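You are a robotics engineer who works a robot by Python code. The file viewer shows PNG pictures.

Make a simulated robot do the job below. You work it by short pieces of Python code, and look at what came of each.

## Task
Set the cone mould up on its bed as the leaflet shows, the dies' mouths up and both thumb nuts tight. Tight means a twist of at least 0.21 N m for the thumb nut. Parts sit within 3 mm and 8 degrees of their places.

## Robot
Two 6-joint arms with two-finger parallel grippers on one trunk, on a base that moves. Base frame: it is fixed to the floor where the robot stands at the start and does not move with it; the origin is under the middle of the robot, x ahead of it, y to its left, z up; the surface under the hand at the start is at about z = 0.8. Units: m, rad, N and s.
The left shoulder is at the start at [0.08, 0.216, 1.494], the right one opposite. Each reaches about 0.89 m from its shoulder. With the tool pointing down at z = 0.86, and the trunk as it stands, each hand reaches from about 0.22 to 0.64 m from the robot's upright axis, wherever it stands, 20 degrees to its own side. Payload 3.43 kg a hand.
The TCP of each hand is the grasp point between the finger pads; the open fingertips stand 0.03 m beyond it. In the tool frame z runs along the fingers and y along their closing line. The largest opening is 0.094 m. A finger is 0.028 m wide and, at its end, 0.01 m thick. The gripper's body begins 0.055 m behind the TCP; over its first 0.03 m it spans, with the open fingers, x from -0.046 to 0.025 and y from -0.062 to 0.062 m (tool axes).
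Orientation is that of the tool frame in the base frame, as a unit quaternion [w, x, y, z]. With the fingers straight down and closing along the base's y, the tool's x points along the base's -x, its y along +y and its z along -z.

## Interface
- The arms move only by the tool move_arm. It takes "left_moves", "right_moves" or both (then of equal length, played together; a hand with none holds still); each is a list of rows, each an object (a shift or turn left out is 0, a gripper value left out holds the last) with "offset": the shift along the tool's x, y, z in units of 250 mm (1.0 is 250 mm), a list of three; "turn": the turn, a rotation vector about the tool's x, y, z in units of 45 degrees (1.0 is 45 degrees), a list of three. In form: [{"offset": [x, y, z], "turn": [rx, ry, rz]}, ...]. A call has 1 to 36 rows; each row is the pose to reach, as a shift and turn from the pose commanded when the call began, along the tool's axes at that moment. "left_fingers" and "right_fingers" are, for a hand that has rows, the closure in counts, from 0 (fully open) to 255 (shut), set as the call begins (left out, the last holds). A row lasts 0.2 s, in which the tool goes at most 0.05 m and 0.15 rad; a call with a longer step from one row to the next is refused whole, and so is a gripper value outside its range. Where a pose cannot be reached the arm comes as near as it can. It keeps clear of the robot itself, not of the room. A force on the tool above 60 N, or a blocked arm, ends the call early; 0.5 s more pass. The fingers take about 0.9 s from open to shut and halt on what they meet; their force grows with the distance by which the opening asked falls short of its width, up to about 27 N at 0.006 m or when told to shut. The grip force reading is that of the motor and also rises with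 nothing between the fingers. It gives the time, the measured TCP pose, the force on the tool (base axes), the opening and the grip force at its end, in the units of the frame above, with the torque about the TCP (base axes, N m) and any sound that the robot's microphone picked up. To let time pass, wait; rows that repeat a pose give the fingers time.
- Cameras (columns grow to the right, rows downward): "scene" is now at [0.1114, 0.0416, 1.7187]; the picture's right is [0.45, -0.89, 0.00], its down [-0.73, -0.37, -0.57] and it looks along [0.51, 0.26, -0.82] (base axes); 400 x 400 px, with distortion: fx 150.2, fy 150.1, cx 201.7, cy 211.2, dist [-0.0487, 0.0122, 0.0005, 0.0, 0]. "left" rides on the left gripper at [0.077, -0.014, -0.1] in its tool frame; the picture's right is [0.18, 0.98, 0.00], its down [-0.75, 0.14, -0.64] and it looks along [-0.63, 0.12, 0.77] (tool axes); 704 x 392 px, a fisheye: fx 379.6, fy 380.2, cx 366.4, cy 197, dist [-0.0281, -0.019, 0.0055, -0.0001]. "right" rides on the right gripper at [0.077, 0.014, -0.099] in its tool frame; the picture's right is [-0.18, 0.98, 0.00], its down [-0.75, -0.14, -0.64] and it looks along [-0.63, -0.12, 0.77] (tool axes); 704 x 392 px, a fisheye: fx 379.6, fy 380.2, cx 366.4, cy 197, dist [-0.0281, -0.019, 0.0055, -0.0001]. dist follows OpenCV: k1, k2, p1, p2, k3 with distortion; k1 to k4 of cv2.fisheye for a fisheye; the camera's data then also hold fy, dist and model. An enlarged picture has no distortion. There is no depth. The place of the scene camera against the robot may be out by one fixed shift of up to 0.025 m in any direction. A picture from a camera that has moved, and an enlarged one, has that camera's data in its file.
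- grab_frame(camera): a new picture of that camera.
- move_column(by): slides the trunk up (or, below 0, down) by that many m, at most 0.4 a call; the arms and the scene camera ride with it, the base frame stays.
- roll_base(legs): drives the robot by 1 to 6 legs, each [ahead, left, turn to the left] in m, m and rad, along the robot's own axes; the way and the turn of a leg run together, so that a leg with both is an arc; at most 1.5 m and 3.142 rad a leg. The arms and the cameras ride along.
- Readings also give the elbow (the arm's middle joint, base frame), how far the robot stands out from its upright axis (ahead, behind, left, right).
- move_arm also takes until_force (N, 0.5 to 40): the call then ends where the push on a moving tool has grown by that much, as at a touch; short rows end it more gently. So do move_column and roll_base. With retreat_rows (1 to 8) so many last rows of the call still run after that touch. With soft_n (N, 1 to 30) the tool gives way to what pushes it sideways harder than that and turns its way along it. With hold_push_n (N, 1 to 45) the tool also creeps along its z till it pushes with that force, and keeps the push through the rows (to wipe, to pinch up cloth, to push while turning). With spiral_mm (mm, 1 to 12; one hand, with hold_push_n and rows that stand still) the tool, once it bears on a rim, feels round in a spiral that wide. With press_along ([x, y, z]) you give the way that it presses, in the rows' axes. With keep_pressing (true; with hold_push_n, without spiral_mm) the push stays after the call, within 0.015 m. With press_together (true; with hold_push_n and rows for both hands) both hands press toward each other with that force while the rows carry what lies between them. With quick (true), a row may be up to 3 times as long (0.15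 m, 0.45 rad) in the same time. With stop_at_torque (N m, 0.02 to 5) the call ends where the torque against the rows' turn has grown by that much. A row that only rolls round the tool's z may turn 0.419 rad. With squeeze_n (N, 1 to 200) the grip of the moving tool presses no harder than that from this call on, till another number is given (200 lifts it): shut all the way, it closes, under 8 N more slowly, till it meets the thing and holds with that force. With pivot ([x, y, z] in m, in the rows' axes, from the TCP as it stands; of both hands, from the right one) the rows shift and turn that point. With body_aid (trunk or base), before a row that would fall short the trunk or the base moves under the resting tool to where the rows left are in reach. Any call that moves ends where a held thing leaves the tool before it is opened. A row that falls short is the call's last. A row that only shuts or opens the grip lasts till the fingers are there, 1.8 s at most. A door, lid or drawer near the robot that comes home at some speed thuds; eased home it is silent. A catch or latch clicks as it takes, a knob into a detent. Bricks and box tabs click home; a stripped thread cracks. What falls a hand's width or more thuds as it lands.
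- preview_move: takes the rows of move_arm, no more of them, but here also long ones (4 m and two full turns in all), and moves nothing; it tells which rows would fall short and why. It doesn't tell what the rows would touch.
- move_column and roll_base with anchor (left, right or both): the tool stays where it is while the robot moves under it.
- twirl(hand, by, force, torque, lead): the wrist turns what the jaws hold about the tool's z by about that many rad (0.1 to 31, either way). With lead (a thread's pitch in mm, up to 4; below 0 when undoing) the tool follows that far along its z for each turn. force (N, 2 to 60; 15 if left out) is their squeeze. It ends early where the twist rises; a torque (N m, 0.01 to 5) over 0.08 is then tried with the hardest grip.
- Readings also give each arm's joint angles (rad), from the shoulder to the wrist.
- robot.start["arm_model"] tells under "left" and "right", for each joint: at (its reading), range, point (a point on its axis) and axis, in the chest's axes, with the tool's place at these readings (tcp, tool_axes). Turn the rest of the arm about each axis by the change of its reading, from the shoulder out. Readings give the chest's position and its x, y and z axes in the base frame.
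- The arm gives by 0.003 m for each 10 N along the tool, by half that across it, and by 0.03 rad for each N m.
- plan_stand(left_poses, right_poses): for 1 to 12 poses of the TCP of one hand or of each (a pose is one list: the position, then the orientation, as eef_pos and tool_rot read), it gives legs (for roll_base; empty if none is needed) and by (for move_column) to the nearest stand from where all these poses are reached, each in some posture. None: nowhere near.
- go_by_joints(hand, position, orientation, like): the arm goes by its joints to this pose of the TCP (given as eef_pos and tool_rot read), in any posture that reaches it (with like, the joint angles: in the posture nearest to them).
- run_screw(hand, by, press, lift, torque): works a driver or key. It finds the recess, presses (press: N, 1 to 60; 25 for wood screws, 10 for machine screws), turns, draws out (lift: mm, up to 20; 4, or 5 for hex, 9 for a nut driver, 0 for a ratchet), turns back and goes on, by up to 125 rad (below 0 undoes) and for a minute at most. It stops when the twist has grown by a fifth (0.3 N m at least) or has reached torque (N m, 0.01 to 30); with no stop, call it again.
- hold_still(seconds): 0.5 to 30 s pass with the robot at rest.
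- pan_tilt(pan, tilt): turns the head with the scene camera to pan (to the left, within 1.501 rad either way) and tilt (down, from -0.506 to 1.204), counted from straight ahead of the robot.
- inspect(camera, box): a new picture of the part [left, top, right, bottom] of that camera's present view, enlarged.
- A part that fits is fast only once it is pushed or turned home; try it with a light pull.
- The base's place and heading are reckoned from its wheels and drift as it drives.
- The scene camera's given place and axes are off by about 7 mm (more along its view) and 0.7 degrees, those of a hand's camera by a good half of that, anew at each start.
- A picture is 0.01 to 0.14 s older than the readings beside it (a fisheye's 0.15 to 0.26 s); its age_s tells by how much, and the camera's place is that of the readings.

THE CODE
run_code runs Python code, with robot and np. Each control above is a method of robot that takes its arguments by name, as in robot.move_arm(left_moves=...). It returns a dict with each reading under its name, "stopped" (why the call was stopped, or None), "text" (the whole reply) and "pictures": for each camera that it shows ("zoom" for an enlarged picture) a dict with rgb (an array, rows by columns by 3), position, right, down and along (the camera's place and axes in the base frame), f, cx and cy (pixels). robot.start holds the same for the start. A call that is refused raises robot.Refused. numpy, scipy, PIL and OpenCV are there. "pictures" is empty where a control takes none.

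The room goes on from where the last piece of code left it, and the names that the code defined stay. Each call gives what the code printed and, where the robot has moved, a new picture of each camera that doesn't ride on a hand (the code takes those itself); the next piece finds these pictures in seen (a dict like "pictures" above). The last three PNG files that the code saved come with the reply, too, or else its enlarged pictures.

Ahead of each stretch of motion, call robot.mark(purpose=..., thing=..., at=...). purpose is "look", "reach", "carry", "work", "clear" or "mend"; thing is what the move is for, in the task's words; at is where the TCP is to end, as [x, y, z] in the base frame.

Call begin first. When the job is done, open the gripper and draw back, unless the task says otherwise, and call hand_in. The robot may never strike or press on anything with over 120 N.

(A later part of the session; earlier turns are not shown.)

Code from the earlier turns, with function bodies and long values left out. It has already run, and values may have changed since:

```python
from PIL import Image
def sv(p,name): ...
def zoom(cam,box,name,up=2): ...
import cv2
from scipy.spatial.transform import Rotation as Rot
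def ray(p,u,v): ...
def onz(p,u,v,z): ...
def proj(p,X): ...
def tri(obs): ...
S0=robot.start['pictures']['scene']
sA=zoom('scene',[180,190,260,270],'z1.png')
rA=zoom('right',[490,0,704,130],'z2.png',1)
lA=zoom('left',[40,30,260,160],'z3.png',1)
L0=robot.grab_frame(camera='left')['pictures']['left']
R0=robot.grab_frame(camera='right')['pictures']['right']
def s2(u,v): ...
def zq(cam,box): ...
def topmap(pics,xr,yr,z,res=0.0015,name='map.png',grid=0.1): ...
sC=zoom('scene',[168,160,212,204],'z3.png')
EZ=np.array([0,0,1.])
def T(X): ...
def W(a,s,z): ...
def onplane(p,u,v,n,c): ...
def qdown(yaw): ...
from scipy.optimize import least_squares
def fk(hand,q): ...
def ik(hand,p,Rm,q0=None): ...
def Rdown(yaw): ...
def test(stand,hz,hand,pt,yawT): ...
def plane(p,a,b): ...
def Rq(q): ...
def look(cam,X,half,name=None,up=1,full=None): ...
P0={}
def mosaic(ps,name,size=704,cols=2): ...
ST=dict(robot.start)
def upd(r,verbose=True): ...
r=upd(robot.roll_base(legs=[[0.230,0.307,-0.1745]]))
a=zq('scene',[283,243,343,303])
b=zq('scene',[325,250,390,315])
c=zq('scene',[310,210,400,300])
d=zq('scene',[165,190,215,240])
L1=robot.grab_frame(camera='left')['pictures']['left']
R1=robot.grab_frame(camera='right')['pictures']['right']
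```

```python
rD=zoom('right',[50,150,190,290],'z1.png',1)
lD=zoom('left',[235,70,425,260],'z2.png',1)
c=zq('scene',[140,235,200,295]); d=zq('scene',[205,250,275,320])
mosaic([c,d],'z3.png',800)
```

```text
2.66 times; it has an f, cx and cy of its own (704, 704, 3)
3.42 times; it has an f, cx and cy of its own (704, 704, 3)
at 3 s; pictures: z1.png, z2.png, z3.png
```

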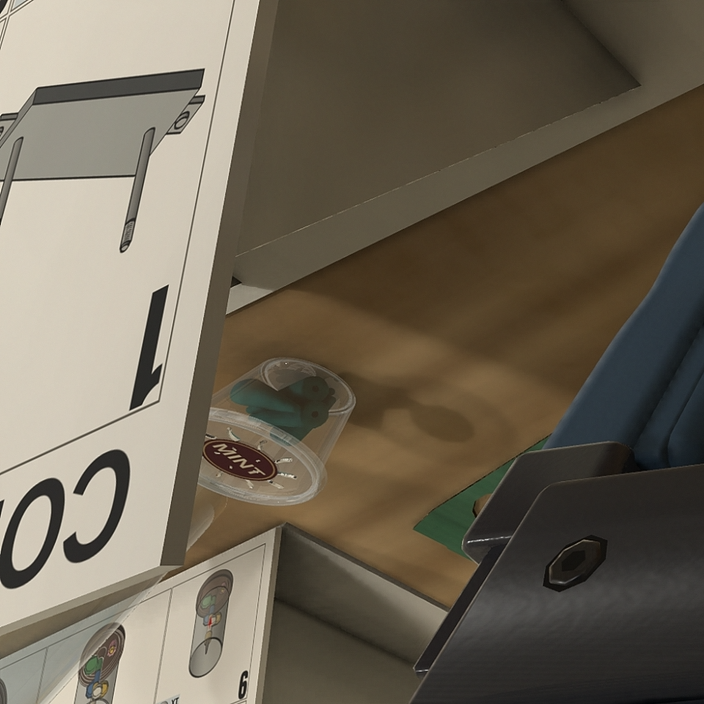

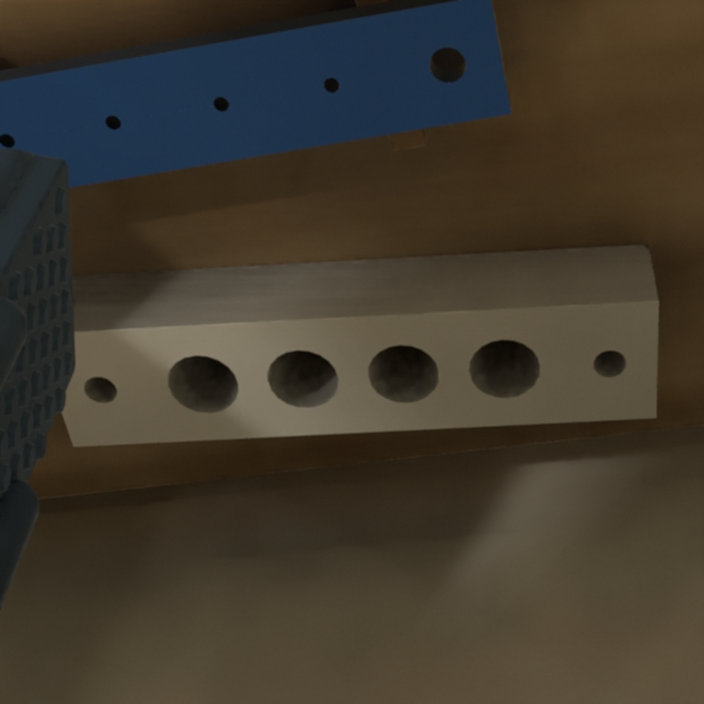

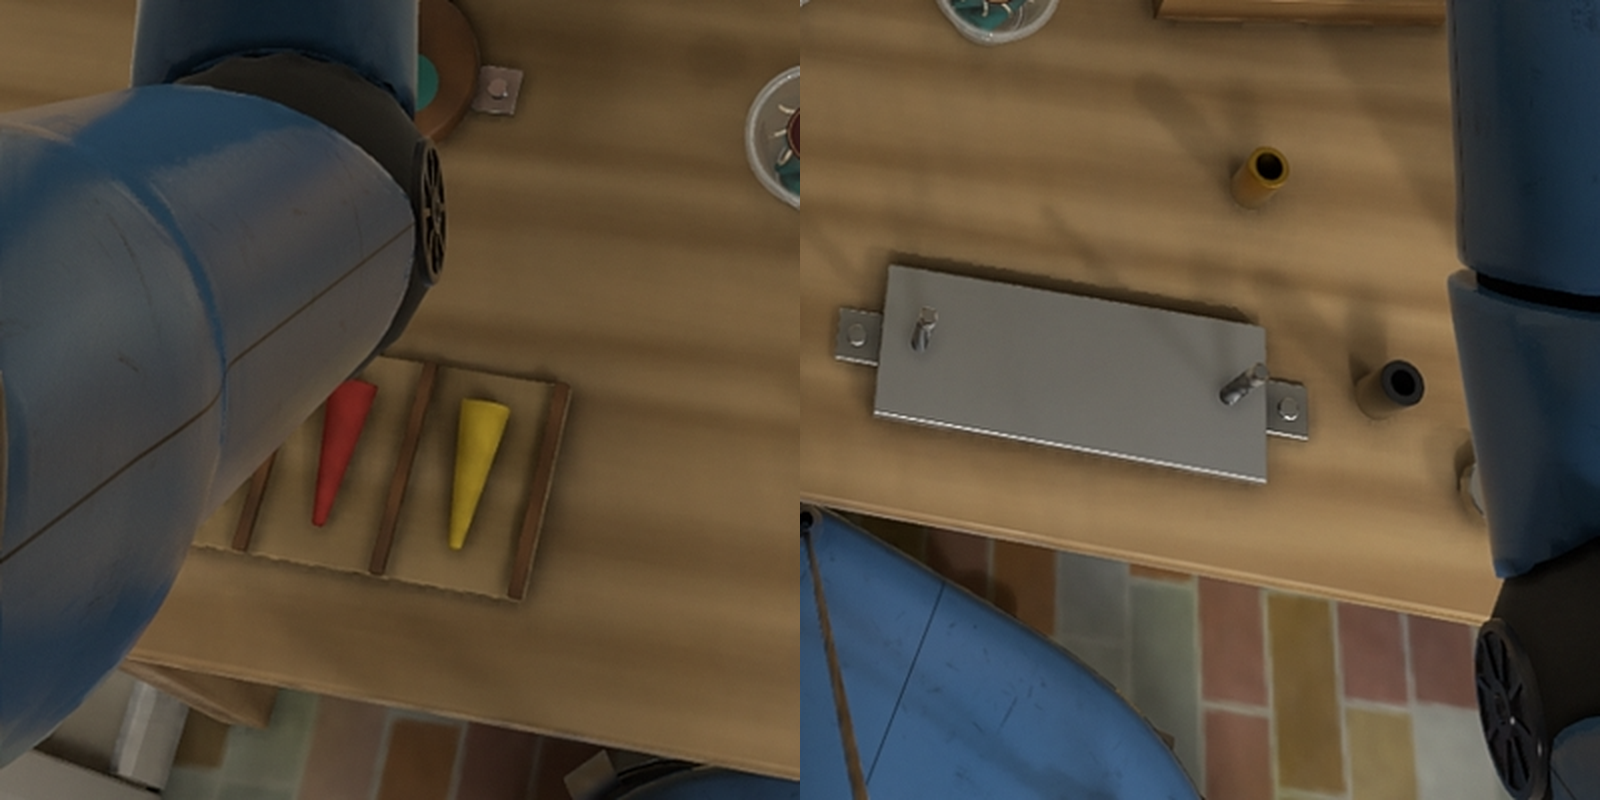

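```python
from scipy.ndimage import map_coordinates, gaussian_filter
CAL={c:np.zeros(6) for c in('left','right','scene')}; STAND={}; CUR=1; OBS=[]; FEAT={}
def tag(p,cam,stand=None):
    p['cam']=cam; p['stand']=CUR if stand is None else stand; return p
def campose(p,cal=None,sd=None,vw=None):
    c=(cal or CAL)[p['cam']]
    if '_R' not in p:
        R=np.array([p['right'],p['down'],p['along']]).T; U,_,Vt=np.linalg.svd(R); p['_R']=U@Vt
    R=p['_R']; t=np.array(p['position'])+R@c[:3]; R=R@Rot.from_rotvec(c[3:]).as_matrix()
    if vw is not None: t=t+vw[:3]; R=Rot.from_rotvec(vw[3:]).as_matrix()@R
    e=(sd or STAND).get(p['stand'])
    if e is not None and p['stand']!=CUR:
        Rz=Rot.from_rotvec([0,0,e[2]]).as_matrix(); t=Rz@t+[e[0],e[1],0]; R=Rz@R
    return t,R
def cor(p):
    t,R=campose(p); q=dict(p); q.update(position=t,right=R[:,0],down=R[:,1],along=R[:,2]); return q
def circ(p,X,r,dr=0.0015,sign=0,arc=None,it=3,draw=None,N=None):
    # fit a level circle of radius ~r round X (3D) in picture p; returns pixel of its centre
    q=cor(p); X=np.array(X,float); g=gaussian_filter(p['rgb'].astype(float),(0.8,0.8,0))
    an=np.radians(np.arange(0,360,4) if arc is None else np.arange(arc[0],arc[1],3)); 
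    N=EZ if N is None else N; e1=np.cross([0,1.,0],N); e1/=np.linalg.norm(e1); e2=np.cross(N,e1)
    D2=np.stack([np.cos(an),np.sin(an)],1); D=D2[:,:1]*e1+D2[:,1:]*e2
    for k in range(it):
        rs=np.linspace(max(r-dr,0.0002),r+dr,61)
        uv=proj(q,(X+rs[None,:,None]*D[:,None,:]).reshape(-1,3))
        I=np.stack([map_coordinates(g[...,c],[uv[:,1],uv[:,0]],order=3,prefilter=False,mode='nearest') for c in range(3)],-1).reshape(len(an),-1,3)
        G=np.gradient(I,axis=1); G=np.linalg.norm(G,axis=2) if sign==0 else sign*G.sum(2)
        e=rs[G.argmax(1)][:,None]*D2
        s=least_squares(lambda x:(np.linalg.norm(e-x[:2],axis=1)-x[2])*1e3,[0,0,r],loss='cauchy',f_scale=0.1,x_scale=1e-3)
        E3=X+e[:,:1]*e1+e[:,1:]*e2
        X=X+s.x[0]*e1+s.x[1]*e2; r=s.x[2]; dr=max(dr*0.6,0.0006)
    uv=proj(q,X)[0]
    if draw is not None:
        for w in proj(q,X+r*D)[::2]: cv2.circle(draw,(int(round(w[0])),int(round(w[1]))),0,(0,255,0),-1)
        cv2.circle(draw,(int(round(uv[0])),int(round(uv[1]))),1,(255,0,0),-1)
    return uv,X,r,float(np.median(np.abs(s.fun)))
def add(p,name,u,v,sig=0.7):
    OBS[:]=[o for o in OBS if not(o[0] is p and o[1]==name)]
    OBS.append((p,name,(u-p['cx'])/p['f'],(v-p['cy'])/p['f'],sig/p['f']))
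def addc(p,name,uv,z,r,sig=0.7,**k):
    X=onz(cor(p),*uv,z) if uv is not None else FEAT[name]
    if 'dbg' not in p: p['dbg']=p['rgb'].copy()
    w,X,rr,res=circ(p,X,r,draw=p['dbg'],**k); add(p,name,*w,sig); FEAT.setdefault(name,X)
    print(p['cam'],name,w.round(1),X,'r',round(rr*1e3,2),'res',round(res,3)); return X
tag(lD,'left'); sF=tag(zq('scene',[165,190,215,240]),'scene'); tag(sC,'scene',0)
for i,(a_,b_,c_) in enumerate([((609,363),None,(225,247)),((504,369),(263,312),(283,264)),((403,374),(328,325),(339,280)),((302,379),(392,337),(396,297)),((203,384),(456,350),(454,313)),((100,390),(524,363),(514,331))]):
    r=0.0047 if i in(0,5) else 0.0105
    addc(lD,'B%d'%i,a_,0.83,r,sign=1)
    if b_: addc(sF,'B%d'%i,s2(*b_),0.83,r,sign=1)
    addc(sC,'B%d'%i,s2(*c_),0.83,r,sign=1)
for i,(a_,b_,c_) in enumerate([((448,65),(225,495),(218,409)),((331,85),(295,503),(280,423)),((221,104),(364,510),(341,436)),((113,122),(433,517),(403,449)),(None,(502,525),(466,462)),(None,(574,532),(531,475))]):
    r=0.0047 if i in(0,5) else 0.0021
    if a_: addc(lD,'P%d'%i,a_,0.815,r,sign=1)
    addc(sF,'P%d'%i,s2(*b_),0.815,r,sign=1); addc(sC,'P%d'%i,s2(*c_),0.815,r,sign=1)
rE=tag(zq('right',[280,10,440,170]),'right'); rF=tag(zq('right',[180,30,270,120]),'right'); rG=tag(zq('right',[624,20,704,140]),'right')
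lE=tag(zq('left',[0,30,100,130]),'left')
mosaic([rE,rF],'z1.png'); mosaic([rG,lE],'z2.png')
sG=tag(zq('scene',[205,262,245,302]),'scene'); sH=tag(zq('scene',[230,255,275,300]),'scene'); sI=tag(zq('scene',[228,225,273,270]),'scene')
mosaic([sG,sH,sI,tag(P0['scene','R'],'scene',0)],'z3.png',800)
```

```text
left B0 [609.3 363.6] [0.938  0.7021 0.83  ] r 4.74 res 0.02
scene B0 [112.3 123.3] [0.9386 0.676  0.83  ] r 4.7 res 0.04
left B1 [504.1 369. ] [0.9405 0.6708 0.83  ] r 10.49 res 0.041
scene B1 [131.2 155.8] [0.9338 0.6389 0.83  ] r 10.42 res 0.021
scene B1 [141.1 131.6] [0.9412 0.6449 0.83  ] r 10.44 res 0.059
left B2 [403.  374.1] [0.9428 0.6406 0.83  ] r 10.48 res 0.04
scene B2 [163.3 162.1] [0.936  0.6086 0.83  ] r 10.44 res 0.071
scene B2 [169.3 139.8] [0.9436 0.6147 0.83  ] r 10.43 res 0.066
left B3 [302.4 379.2] [0.9452 0.6103 0.83  ] r 10.49 res 0.023
scene B3 [195.5 168.4] [0.9382 0.5783 0.83  ] r 10.5 res 0.054
scene B3 [197.8 148.1] [0.9459 0.5845 0.83  ] r 10.45 res 0.062
left B4 [202.6 384.4] [0.9476 0.5801 0.83  ] r 10.48 res 0.039
scene B4 [228.1 174.8] [0.9403 0.5479 0.83  ] r 10.44 res 0.039
scene B4 [226.5 156.5] [0.9482 0.5543 0.83  ] r 10.48 res 0.075
left B5 [100.1 389.6] [0.95   0.5488 0.83  ] r 4.77 res 0.023
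scene B5 [262.  181.4] [0.9426 0.5165 0.83  ] r 4.7 res 0.061
scene B5 [256.7 165.2] [0.9508 0.5231 0.83  ] r 4.7 res 0.062
left P0 [447.2  64.7] [0.8532 0.654  0.815 ] r 4.7 res 0.039
scene P0 [111.8 247.4] [0.8463 0.6241 0.815 ] r 4.49 res 0.042
scene P0 [108.3 204.3] [0.8547 0.6305 0.815 ] r 4.42 res 0.059
left P1 [331.   84.7] [0.8592 0.623  0.815 ] r 1.93 res 0.03
scene P1 [147.1 251.1] [0.8519 0.5931 0.815 ] r 1.76 res 0.017
scene P1 [139.5 211. ] [0.8604 0.5997 0.815 ] r 1.84 res 0.043
left P2 [220.8 103.7] [0.865  0.5929 0.815 ] r 1.94 res 0.018
scene P2 [181.4 254.7] [0.8575 0.5631 0.815 ] r 1.73 res 0.019
scene P2 [170.2 217.4] [0.8663 0.5699 0.815 ] r 1.81 res 0.03
left P3 [112.7 122.2] [0.8708 0.5628 0.815 ] r 1.94 res 0.019
scene P3 [216.  258.3] [0.863  0.5331 0.815 ] r 1.81 res 0.018
scene P3 [201.1 223.9] [0.8721 0.54   0.815 ] r 1.79 res 0.07
scene P4 [250.6 262. ] [0.8686 0.503  0.815 ] r 1.74 res 0.021
scene P4 [232.3 230.5] [0.8778 0.51   0.815 ] r 1.77 res 0.018
scene P5 [286.6 265.6] [0.8745 0.472  0.815 ] r 4.51 res 0.078
scene P5 [264.8 237.2] [0.8839 0.4791 0.815 ] r 4.44 res 0.058
at 3 s; pictures: z1.png, z2.png, z3.png
```

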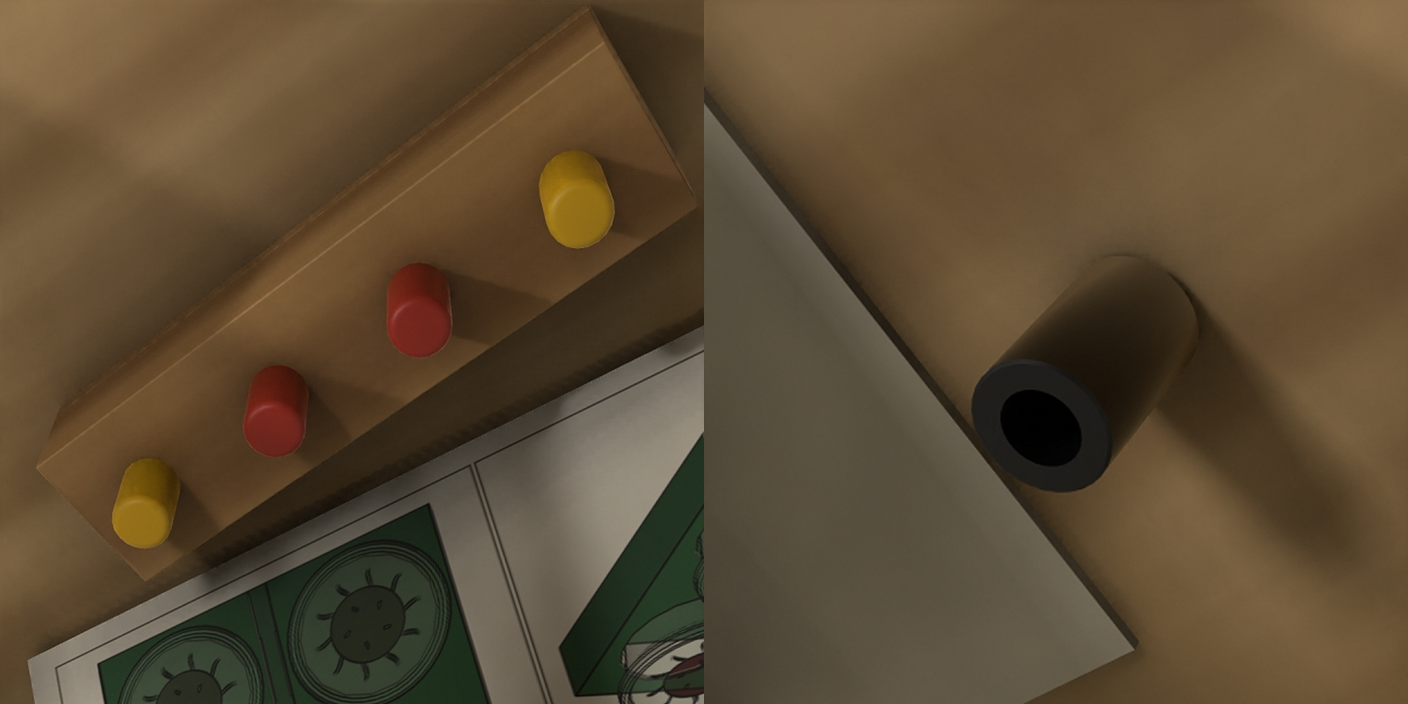

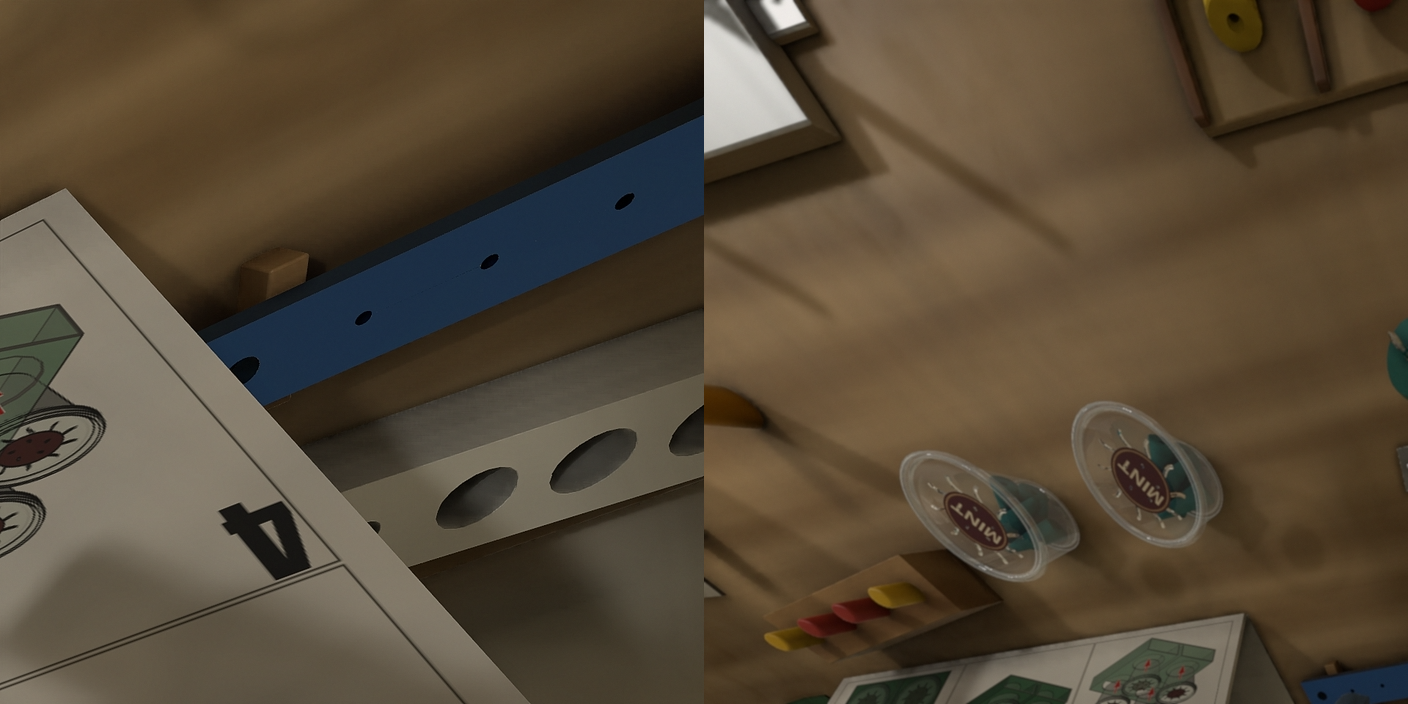

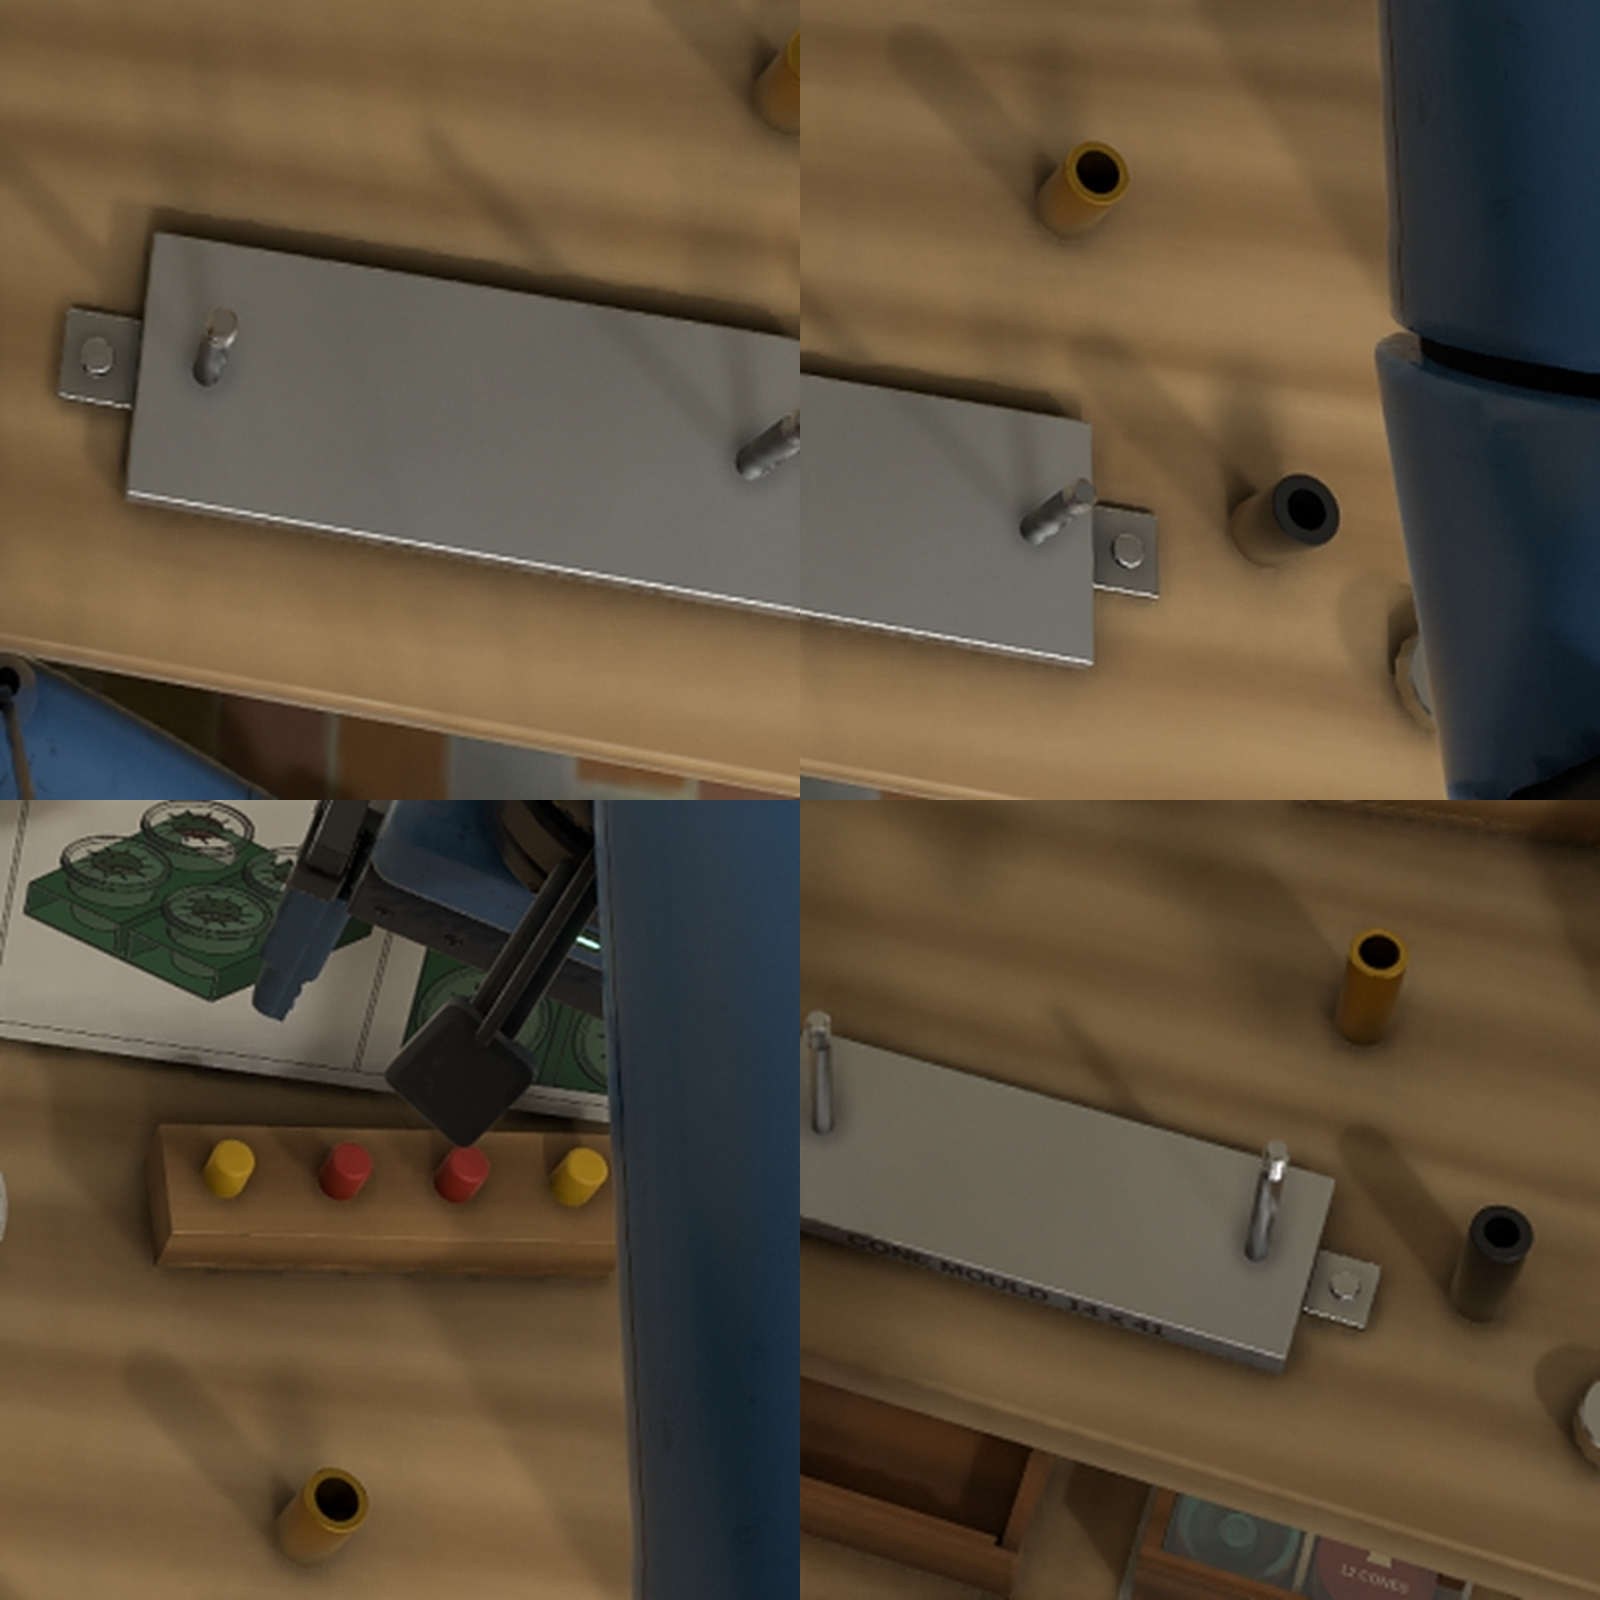

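```python
for k,p in P0.items(): tag(p,k[0],0)
tag(rA,'right',0);tag(lA,'left',0);tag(sA,'scene',0)
# right cam, stand 1
for n,uv in (('P4',(364,318)),('P3',(490,261)),('P2',(625,201))): addc(rG,n,uv,0.815,0.002,sign=1)
for n,uv in (('B4',(477,498)),('B3',(593,461))): addc(rG,n,uv,0.83,0.0105,sign=1)
addc(rF,'K2',(337,428),0.84,0.006,sign=1)
addc(lA,'K2',(181,641),0.84,0.006,sign=1); addc(sA,'K2',s2(672,275),0.84,0.006,sign=1)
addc(P0['left','R'],'K1',(200,463),0.84,0.006,sign=1); addc(P0['scene','R'],'K1',s2(701,432),0.84,0.006,sign=1); addc(sH,'K1',s2(506,509),0.84,0.006,sign=1)
addc(lA,'G1',(351,591),0.84,0.007,sign=1);addc(rA,'G1',(121,611),0.84,0.007,sign=1);addc(P0['scene','R'],'G1',s2(579,152),0.84,0.007,sign=1);addc(sH,'G1',s2(298,172),0.84,0.007,sign=1)
def man(p,d,sc=False,sig=1.2):
    for n,uv in d.items(): add(p,n,*(s2(*uv) if sc else uv),sig)
man(P0['left','R'],dict(SR=(339,485),cNR=(396,257),cFR=(531,481),scR=(435,369)))
man(P0['left','L'],dict(SL=(250,547),cNL=(487,135),scL=(621,340)))
man(P0['right','R'],dict(SR=(464,424),cNR=(163,118),cFR=(172,467),scR=(89,315)))
man(P0['right','L'],dict(SL=(477,406),cNL=(373,210),scL=(366,311)))
man(sG,dict(SL=(222,320),cFL=(156,235),cNL=(129,494),scL=(97,355)),True,0.7)
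man(sH,dict(SR=(282,491),cFR=(291,424),cNR=(292,662),scR=(328,550)),True,0.7)
man(P0['scene','R'],dict(SR=(477,350),SL=(18,220),cFR=(533,379),cNR=(486,557),scR=(545,483)),True,0.8)
man(rE,dict(N0=(581,217),N1=(420,328),N2=(273,429),N3=(142,523)),sig=2)
man(sI,dict(N0=(235,356),N1=(353,360),N2=(470,363),N3=(587,365)),True,1.0)
man(rG,dict(cup=(66,188)));man(lE,dict(cup=(540,614)));man(sF,dict(cup=(645,724)),True);man(sC,dict(cup=(564,642)),True)
man(rA,dict(cFL=(427,403)));man(lE,dict(cFL=(111,122)),sig=2)
SAMEZ=[['B%d'%i for i in range(6)],['P%d'%i for i in range(6)],['SR','SL'],['cNR','cFR','cNL','cFL'],['scR','scL'],['N0','N1','N2','N3'],['K1','K2','G1']]
EXTRA=[]
def vkey(p): return (p['cam'],)+tuple(np.round(p['position'],4))+tuple(np.round(p['along'],4))
def ba(verbose=True,vs=(0.0003,0.001)):
    from scipy.sparse import lil_matrix
    names=sorted({o[1] for o in OBS}); 
    for n in names:
        if n not in FEAT: FEAT[n]=tri([(cor(o[0]),o[2]*o[0]['f']+o[0]['cx'],o[3]*o[0]['f']+o[0]['cy']) for o in OBS if o[1]==n])[0]
    cams=list(CAL); sts=sorted({o[0]['stand'] for o in OBS}-{CUR}); vk={}
    for o in OBS: vk.setdefault(vkey(o[0]),[]).append(o)
    V=[(os[0][0],np.array([names.index(o[1]) for o in os]),np.array([o[2:] for o in os]),os) for os in vk.values()]
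    x0=np.concatenate([CAL[c] for c in cams]+[STAND.get(s,np.zeros(3)) for s in sts]+[FEAT[n] for n in names]+[np.zeros(6*len(V))])
    i1=18+3*len(sts); i2=i1+3*len(names)
    def un(x): return dict(zip(cams,x[:18].reshape(3,6))),dict(zip(sts,x[18:i1].reshape(-1,3))),x[i1:i2].reshape(-1,3),x[i2:].reshape(-1,6)
    def f(x):
        cal,sd,X,vw=un(x); r=[]
        for (p,ix,m,_),w in zip(V,vw):
            t,R=campose(p,cal,sd or {None:0},w); c=(X[ix]-t)@R
            r.append(((c[:,:2]/c[:,2:]-m[:,:2])/m[:,2:]).ravel())
        r+=[cal['left']/([0.004]*3+[0.007]*3),cal['right']/([0.004]*3+[0.007]*3),cal['scene']/([0.015]*3+[0.012]*3)]
        r+=[sd[s]/[0.01,0.01,0.015] for s in sts]; r.append((vw/([vs[0]]*3+[vs[1]]*3)).ravel())
        for g in SAMEZ:
            z=np.array([X[names.index(n),2] for n in g if n in names])
            if len(z): r.append((z-z.mean())/0.0003)
        for e in EXTRA: r.append(np.atleast_1d(e(cal,dict(zip(names,X)))))
        return np.concatenate(r)
    s=least_squares(f,x0,x_scale=1e-3,loss='soft_l1',f_scale=2,max_nfev=25)
    cal,sd,X,vw=un(s.x); CAL.update(cal); STAND.update(sd); FEAT.update(zip(names,X))
    sg=np.sqrt(np.diag(np.linalg.pinv(s.jac.T@s.jac))); c2,_,X2,_=un(sg)
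    global VW; VW=dict(zip(vk,vw))
    print('cost',round(s.cost,1),'n',len(s.fun),len(x0))
    for c in cams: print(c,(cal[c]*1e3).round(1),'+-',(c2[c]*1e3).round(1))
    print(sd)
    k=0
    for (p,ix,m,os),w in zip(V,vw):
        for o in os:
            if np.abs(s.fun[k:k+2]).max()>2.5: print('  outlier',p['cam'],p['stand'],o[1],s.fun[k:k+2].round(1))
            k+=2
        if verbose is True: print('  view',p['cam'],p['stand'],(w*1e3).round(1))
    for n,a,b in zip(names,X,X2):
        if verbose is True or (verbose and n in verbose): print(n,a,(b*1e3).round(1),'T',T(a))
ba()
```

```text
right P4 [363.  317.6] [0.8619 0.526  0.815 ] r 1.97 res 0.021
right P3 [489.2 261.3] [0.8566 0.5554 0.815 ] r 1.96 res 0.02
right P2 [624.1 201.1] [0.8514 0.5847 0.815 ] r 1.96 res 0.039
right B4 [476.1 498.1] [0.9305 0.5667 0.83  ] r 10.22 res 0.06
right B3 [592.3 461.1] [0.9286 0.5962 0.83  ] r 10.21 res 0.061
right K2 [336.7 428.1] [0.7377 0.04   0.84  ] r 5.7 res 0.017
left K2 [179.5 642.5] [0.7607 0.0326 0.84  ] r 5.63 res 0.051
scene K2 [336.5 137. ] [0.7558 0.0105 0.84  ] r 5.54 res 0.11
left K1 [199.3 464.1] [0.6099 0.0839 0.84  ] r 5.88 res 0.02
scene K1 [350.5 215.7] [0.606  0.0637 0.84  ] r 5.76 res 0.039
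scene K1 [252.8 254.3] [0.5927 0.0553 0.84  ] r 5.81 res 0.021
left G1 [351.1 592.1] [0.6926 0.1619 0.84  ] r 6.83 res 0.057
right G1 [120.5 612.1] [0.6712 0.1638 0.84  ] r 6.73 res 0.019
scene G1 [289.2  75.7] [0.689  0.1394 0.84  ] r 6.98 res 0.042
scene G1 [148.4  85.6] [0.6765 0.131  0.84  ] r 7.02 res 0.022
cost 4242.7 n 262 141
left [-4.3 -1.3 -3.3  3.3 -0.8  5. ] +- [4.4 3.3 3.5 3.4 4.  4. ]
right [ -7.3   5.6  -5.4 -12.2   0.8   3.3] +- [4.9 3.5 3.6 4.  3.7 3.9]
scene [ -6.2  -4.7   0.8   2.6 -12.4  -0.4] +- [5.1 3.8 8.6 2.6 4.3 4.3]
{0: array([-0.0021, -0.0073, -0.0017])}
  view left 1 [ 0.  -0.2  0.4 -1.  -0.4 -0.1]
  outlier scene 0 P5 [5.9 1.3]
  outlier scene 0 K2 [-6.2  2.1]
  view scene 0 [-0.2 -0.1 -0.   1.8  2.9 -0.2]
  outlier scene 1 P5 [6.3 1.5]
  outlier scene 1 N0 [30.2 -6.6]
  outlier scene 1 N1 [ 18.7 -16. ]
  outlier scene 1 N2 [-4.3  1.5]
  outlier scene 1 N3 [21.8 18.2]
  view scene 1 [ 0.3  0.   0.   1.2 -1.6  3. ]
  outlier right 1 N0 [ 0.1 -2.6]
  outlier right 1 N2 [-1.1  5.2]
  outlier right 1 N3 [6.8 1.9]
  view right 1 [-0.7  0.1 -0.2 -0.8 -4.4 -1.5]
  outlier left 0 K2 [ 1.5 -4.1]
  view left 0 [-0.1  0.1 -0.3  2.   2.3 -1.9]
  outlier right 0 cNL [-0.2 -2.9]
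  view right 0 [ 0.3 -0.   0.3 -0.3 -2.   1.1]
B0 [0.9376 0.6976 0.8267] [4.8 5.  5.7] T [1.0399 0.5333 0.8267]
B1 [0.9399 0.6659 0.8267] [4.8 4.7 5.7] T [1.0369 0.5016 0.8267]
B2 [0.9422 0.6351 0.8267] [4.8 4.5 5.7] T [1.0341 0.4709 0.8267]
B3 [0.9444 0.6045 0.8269] [4.8 4.4 5.6] T [1.0312 0.4403 0.8269]
B4 [0.9465 0.5738 0.8269] [4.8 4.2 5.6] T [1.0282 0.4097 0.8269]
B5 [0.949  0.542  0.8267] [4.8 4.1 5.7] T [1.0254 0.378  0.8267]
G1 [0.6805 0.1523 0.8435] [3.8 5.5 5.5] T [0.6964 0.0379 0.8435]
K1 [0.5981 0.0766 0.8435] [4.1 6.2 5.5] T [ 0.6025 -0.0232  0.8435]
K2 [0.741  0.0291 0.8441] [4.1 6.7 5.5] T [ 0.7357 -0.0936  0.8441]
N0 [0.7303 0.2057 0.9887] [22.2  5.  60.3] T [0.7542 0.0824 0.9887]
N1 [0.7103 0.1921 1.0551] [ 50.4  15.9 124.3] T [0.7322 0.0723 1.0551]
N2 [0.7938 0.1333 0.875 ] [14.7  9.6 29.8] T [0.805  0.0005 0.875 ]
N3 [ 0.9446 -0.0056  0.5816] [ 72.9  55.4 151.2] T [ 0.9307 -0.1615  0.5816]
P0 [0.8499 0.6492 0.815 ] [4.1 4.5 5.7] T [0.9454 0.5001 0.815 ]
P1 [0.8557 0.618  0.815 ] [4.1 4.3 5.7] T [0.946  0.4683 0.815 ]
P2 [0.8616 0.5876 0.8147] [4.1 4.2 5.7] T [0.9467 0.4374 0.8147]
P3 [0.867  0.5575 0.8148] [4.2 4.1 5.7] T [0.9472 0.4067 0.8148]
P4 [0.8719 0.5267 0.8153] [4.2 4.  5.7] T [0.9469 0.3756 0.8153]
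P5 [0.8787 0.4916 0.8154] [4.4 4.6 5.7] T [0.9478 0.3398 0.8154]
SL [0.5504 0.3024 0.8783] [3.9 4.4 5.1] T [0.5927 0.2074 0.8783]
SR [0.5738 0.1491 0.8778] [4.1 5.5 5.1] T [0.5906 0.0524 0.8778]
cFL [0.5823 0.327  0.806 ] [3.8 4.2 5.8] T [0.6283 0.2265 0.806 ]
cFR [0.6116 0.1361 0.8061] [4.  5.6 5.8] T [0.6257 0.0333 0.8061]
cNL [0.5126 0.3158 0.8059] [4.2 4.3 5.8] T [0.5577 0.2268 0.8059]
cNR [0.5424 0.1253 0.8062] [4.3 5.7 5.8] T [0.5556 0.034  0.8062]
cup [0.8059 0.4419 0.8   ] [3.8 3.9 5.9] T [0.8677 0.3028 0.8   ]
scL [0.5452 0.334  0.8018] [4.  4.2 5.9] T [0.5928 0.2395 0.8018]
scR [0.5785 0.1179 0.8018] [4.1 5.8 5.9] T [0.5901 0.0208 0.8018]
at 3 s; pictures: none, as the robot has not moved
```

```python
class Sol: pass
def gn(f,x0,it=8,c=2.5):
    x=x0.copy()
    for k in range(it):
        r=f(x); J=np.empty((len(r),len(x)))
        for i in range(len(x)):
            y=x.copy(); y[i]+=1e-6; J[:,i]=(f(y)-r)/1e-6
        w=np.ones(len(r)) if k<2 else 1/np.sqrt(np.maximum(1,np.abs(r)/c))
        dx=np.linalg.lstsq(J*w[:,None],-r*w,rcond=1e-9)[0]; x+=dx
        if k>2 and np.abs(dx).max()<2e-5: break
    s=Sol(); s.x=x; s.fun=f(x); s.jac=J*w[:,None]; s.cost=0.5*(s.fun**2).sum(); return s
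def ba(verbose=True,vs=(0.0003,0.0015),it=6):
    names=sorted({o[1] for o in OBS}); 
    for n in names:
        if n not in FEAT: FEAT[n]=tri([(cor(o[0]),o[2]*o[0]['f']+o[0]['cx'],o[3]*o[0]['f']+o[0]['cy']) for o in OBS if o[1]==n])[0]
    ni={n:i for i,n in enumerate(names)}
    cams=list(CAL); sts=sorted({o[0]['stand'] for o in OBS}-{CUR,-1}); vk={}
    for o in OBS: vk.setdefault(vkey(o[0]),[]).append(o)
    V=[(os[0][0],np.array([ni[o[1]] for o in os]),np.array([o[2:] for o in os]),os) for os in vk.values()]
    x0=np.concatenate([CAL[c] for c in cams]+[STAND.get(s,np.zeros(3)) for s in sts]+[FEAT[n] for n in names]+[np.zeros(6*len(V))])
    i1=18+3*len(sts); i2=i1+3*len(names)
    VS=np.array([[1e-5]*6 if v[0]['stand']==-1 else [vs[0]]*3+[vs[1]]*3 for v in V])
    GZ=[[ni[n] for n in g if n in ni] for g in SAMEZ]; GZ=[g for g in GZ if len(g)>1]
    def un(x): return dict(zip(cams,x[:18].reshape(3,6))),dict(zip(sts,x[18:i1].reshape(-1,3))),x[i1:i2].reshape(-1,3),x[i2:].reshape(-1,6)
    cache={}
    def f(x):
        cal,sd,X,vw=un(x); r=[]
        for j,((p,ix,m,_),w) in enumerate(zip(V,vw)):
            key=(j,cal[p['cam']].tobytes(),w.tobytes(),sd[p['stand']].tobytes() if p['stand'] in sd else 0)
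            if key not in cache: cache[key]=campose(p,cal,sd or {None:0},w)
            t,R=cache[key]; c=(X[ix]-t)@R
            r.append(((c[:,:2]/c[:,2:]-m[:,:2])/m[:,2:]).ravel())
        r+=[cal['left']/([0.003]*3+[0.006]*3),cal['right']/([0.003]*3+[0.006]*3),cal['scene']/([0.015]*3+[0.012]*3)]
        r+=[sd[s]/[0.02,0.02,0.02] for s in sts]; r.append((vw/VS).ravel())
        for g in GZ: z=X[g,2]; r.append((z-z.mean())/0.0003)
        D=dict(zip(names,X))
        for e in EXTRA: r.append(np.atleast_1d(e(cal,D)))
        return np.concatenate(r)
    s=gn(f,x0,it)
    cal,sd,X,vw=un(s.x); CAL.update(cal); STAND.update(sd); FEAT.update(zip(names,X))
    sg=np.sqrt(np.diag(np.linalg.pinv(s.jac.T@s.jac))); c2,_,X2,_=un(sg)
    global VW; VW=dict(zip(vk,vw))
    print('cost',round(s.cost,1),'n',len(s.fun),len(x0))
    for c in cams: print(c,(cal[c]*1e3).round(1),'+-',(c2[c]*1e3).round(1))
    print(sd)
    k=0
    for (p,ix,m,os),w in zip(V,vw):
        for o in os:
            if np.abs(s.fun[k:k+2]).max()>2.5: print('  outlier',p['cam'],p['stand'],o[1],s.fun[k:k+2].round(1))
            k+=2
        if verbose is True: print('  view',p['cam'],p['stand'],(w*1e3).round(1))
    for n,a,b in zip(names,X,X2):
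        if verbose is True or (verbose and n in verbose): print(n,a,(b*1e3).round(1),'T',T(a))
for n in ('N0','N1','N2','N3'): FEAT[n]=np.array([0.79,0.14,0.85])
ba()
G={c:[zq(c,b) for b in bs] for c,bs in (('left',[[150,250,290,390],[470,280,590,392],[190,95,280,185],[450,135,540,225]]),('right',[[135,240,245,350],[410,200,540,330],[190,120,280,210],[440,80,530,170]]))}
mosaic(G['left'],'z1.png');mosaic(G['right'],'z2.png')
```

```text
cost 26.5 n 262 141
left [ 0.5 -4.8  1.6  5.7 -1.9  7.8] +- [2.9 2.3 2.2 2.8 3.3 3.3]
right [-0.1  4.9 -1.8 -5.  -1.3 -2.5] +- [2.8 2.3 2.3 3.2 3.  3.2]
scene [ -8.4  -5.   11.6  -0.7 -17.6   3.5] +- [3.7 2.7 6.  2.2 3.6 3.6]
{0: array([-0.003 , -0.002 , -0.0048])}
  view left 1 [-0.   0.   0.2 -1.   1.1  0.3]
  view scene 0 [-0.1 -0.1  0.1 -0.9  0.8 -0.3]
  view scene 1 [ 0.1  0.1 -0.1  1.  -0.9  0.4]
  view right 1 [-0.1 -0.1  0.  -0.1  0.2 -0.2]
  view left 0 [ 0.  -0.  -0.2  1.3 -0.5 -0.7]
  view right 0 [ 0.1  0.1  0.  -0.1 -0.4  0.3]
B0 [0.9357 0.7023 0.8209] [3.4 3.5 3.8] T [1.0388 0.5382 0.8209]
B1 [0.938  0.6707 0.8209] [3.4 3.2 3.8] T [1.0358 0.5067 0.8209]
B2 [0.9401 0.6401 0.8209] [3.4 3.1 3.8] T [1.0328 0.4762 0.8209]
B3 [0.9422 0.6095 0.8209] [3.3 2.9 3.8] T [1.0299 0.4457 0.8209]
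B4 [0.9443 0.579  0.8209] [3.3 2.8 3.8] T [1.0269 0.4152 0.8209]
B5 [0.9465 0.5474 0.8209] [3.4 2.7 3.8] T [1.0238 0.3837 0.8209]
G1 [0.678  0.1609 0.8387] [2.6 3.3 3.7] T [0.6953 0.0468 0.8387]
K1 [0.5957 0.0856 0.8389] [2.8 3.8 3.7] T [ 0.6017 -0.0139  0.8389]
K2 [0.7428 0.0337 0.8386] [2.8 4.2 3.7] T [ 0.7382 -0.0893  0.8386]
N0 [0.7822 0.2123 0.8458] [3.  3.  5.3] T [0.8065 0.0803 0.8458]
N1 [0.7929 0.1734 0.8458] [3.1 3.2 5.3] T [0.8106 0.0401 0.8458]
N2 [0.8036 0.1344 0.8458] [3.3 3.6 5.3] T [ 0.8148 -0.      0.8458]
N3 [0.815  0.0959 0.8458] [3.4 3.9 5.3] T [ 0.8197 -0.04    0.8458]
P0 [0.8484 0.6544 0.8091] [2.9 3.1 3.9] T [0.9448 0.5054 0.8091]
P1 [0.8541 0.6233 0.8091] [2.9 2.9 3.9] T [0.9453 0.4738 0.8091]
P2 [0.8597 0.5931 0.8091] [2.9 2.7 3.9] T [0.9458 0.4431 0.8091]
P3 [0.8652 0.563  0.8091] [2.9 2.6 3.9] T [0.9463 0.4125 0.8091]
P4 [0.8707 0.5329 0.8091] [2.9 2.5 3.9] T [0.9467 0.3819 0.8091]
P5 [0.8764 0.5018 0.8091] [3.  2.5 3.9] T [0.9473 0.3503 0.8091]
SL [0.5493 0.3108 0.8736] [2.6 2.6 3.4] T [0.5931 0.2159 0.8736]
SR [0.5723 0.1581 0.8734] [2.7 3.3 3.4] T [0.5906 0.0615 0.8734]
cFL [0.5808 0.335  0.8016] [2.5 2.5 3.9] T [0.6281 0.2346 0.8016]
cFR [0.6094 0.145  0.8017] [2.7 3.4 3.9] T [0.625  0.0425 0.8017]
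cNL [0.5117 0.3244 0.8015] [2.8 2.6 3.9] T [0.5582 0.2355 0.8015]
cNR [0.5406 0.1345 0.8018] [2.9 3.5 3.9] T [0.5554 0.0434 0.8018]
cup [0.8045 0.4476 0.7949] [2.6 2.3 4. ] T [0.8673 0.3087 0.7949]
scL [0.5441 0.3424 0.7974] [2.6 2.5 4. ] T [0.5931 0.2479 0.7974]
scR [0.5766 0.1271 0.7975] [2.8 3.6 4. ] T [0.5896 0.0302 0.7975]
at 3 s; pictures: z1.png, z2.png
```

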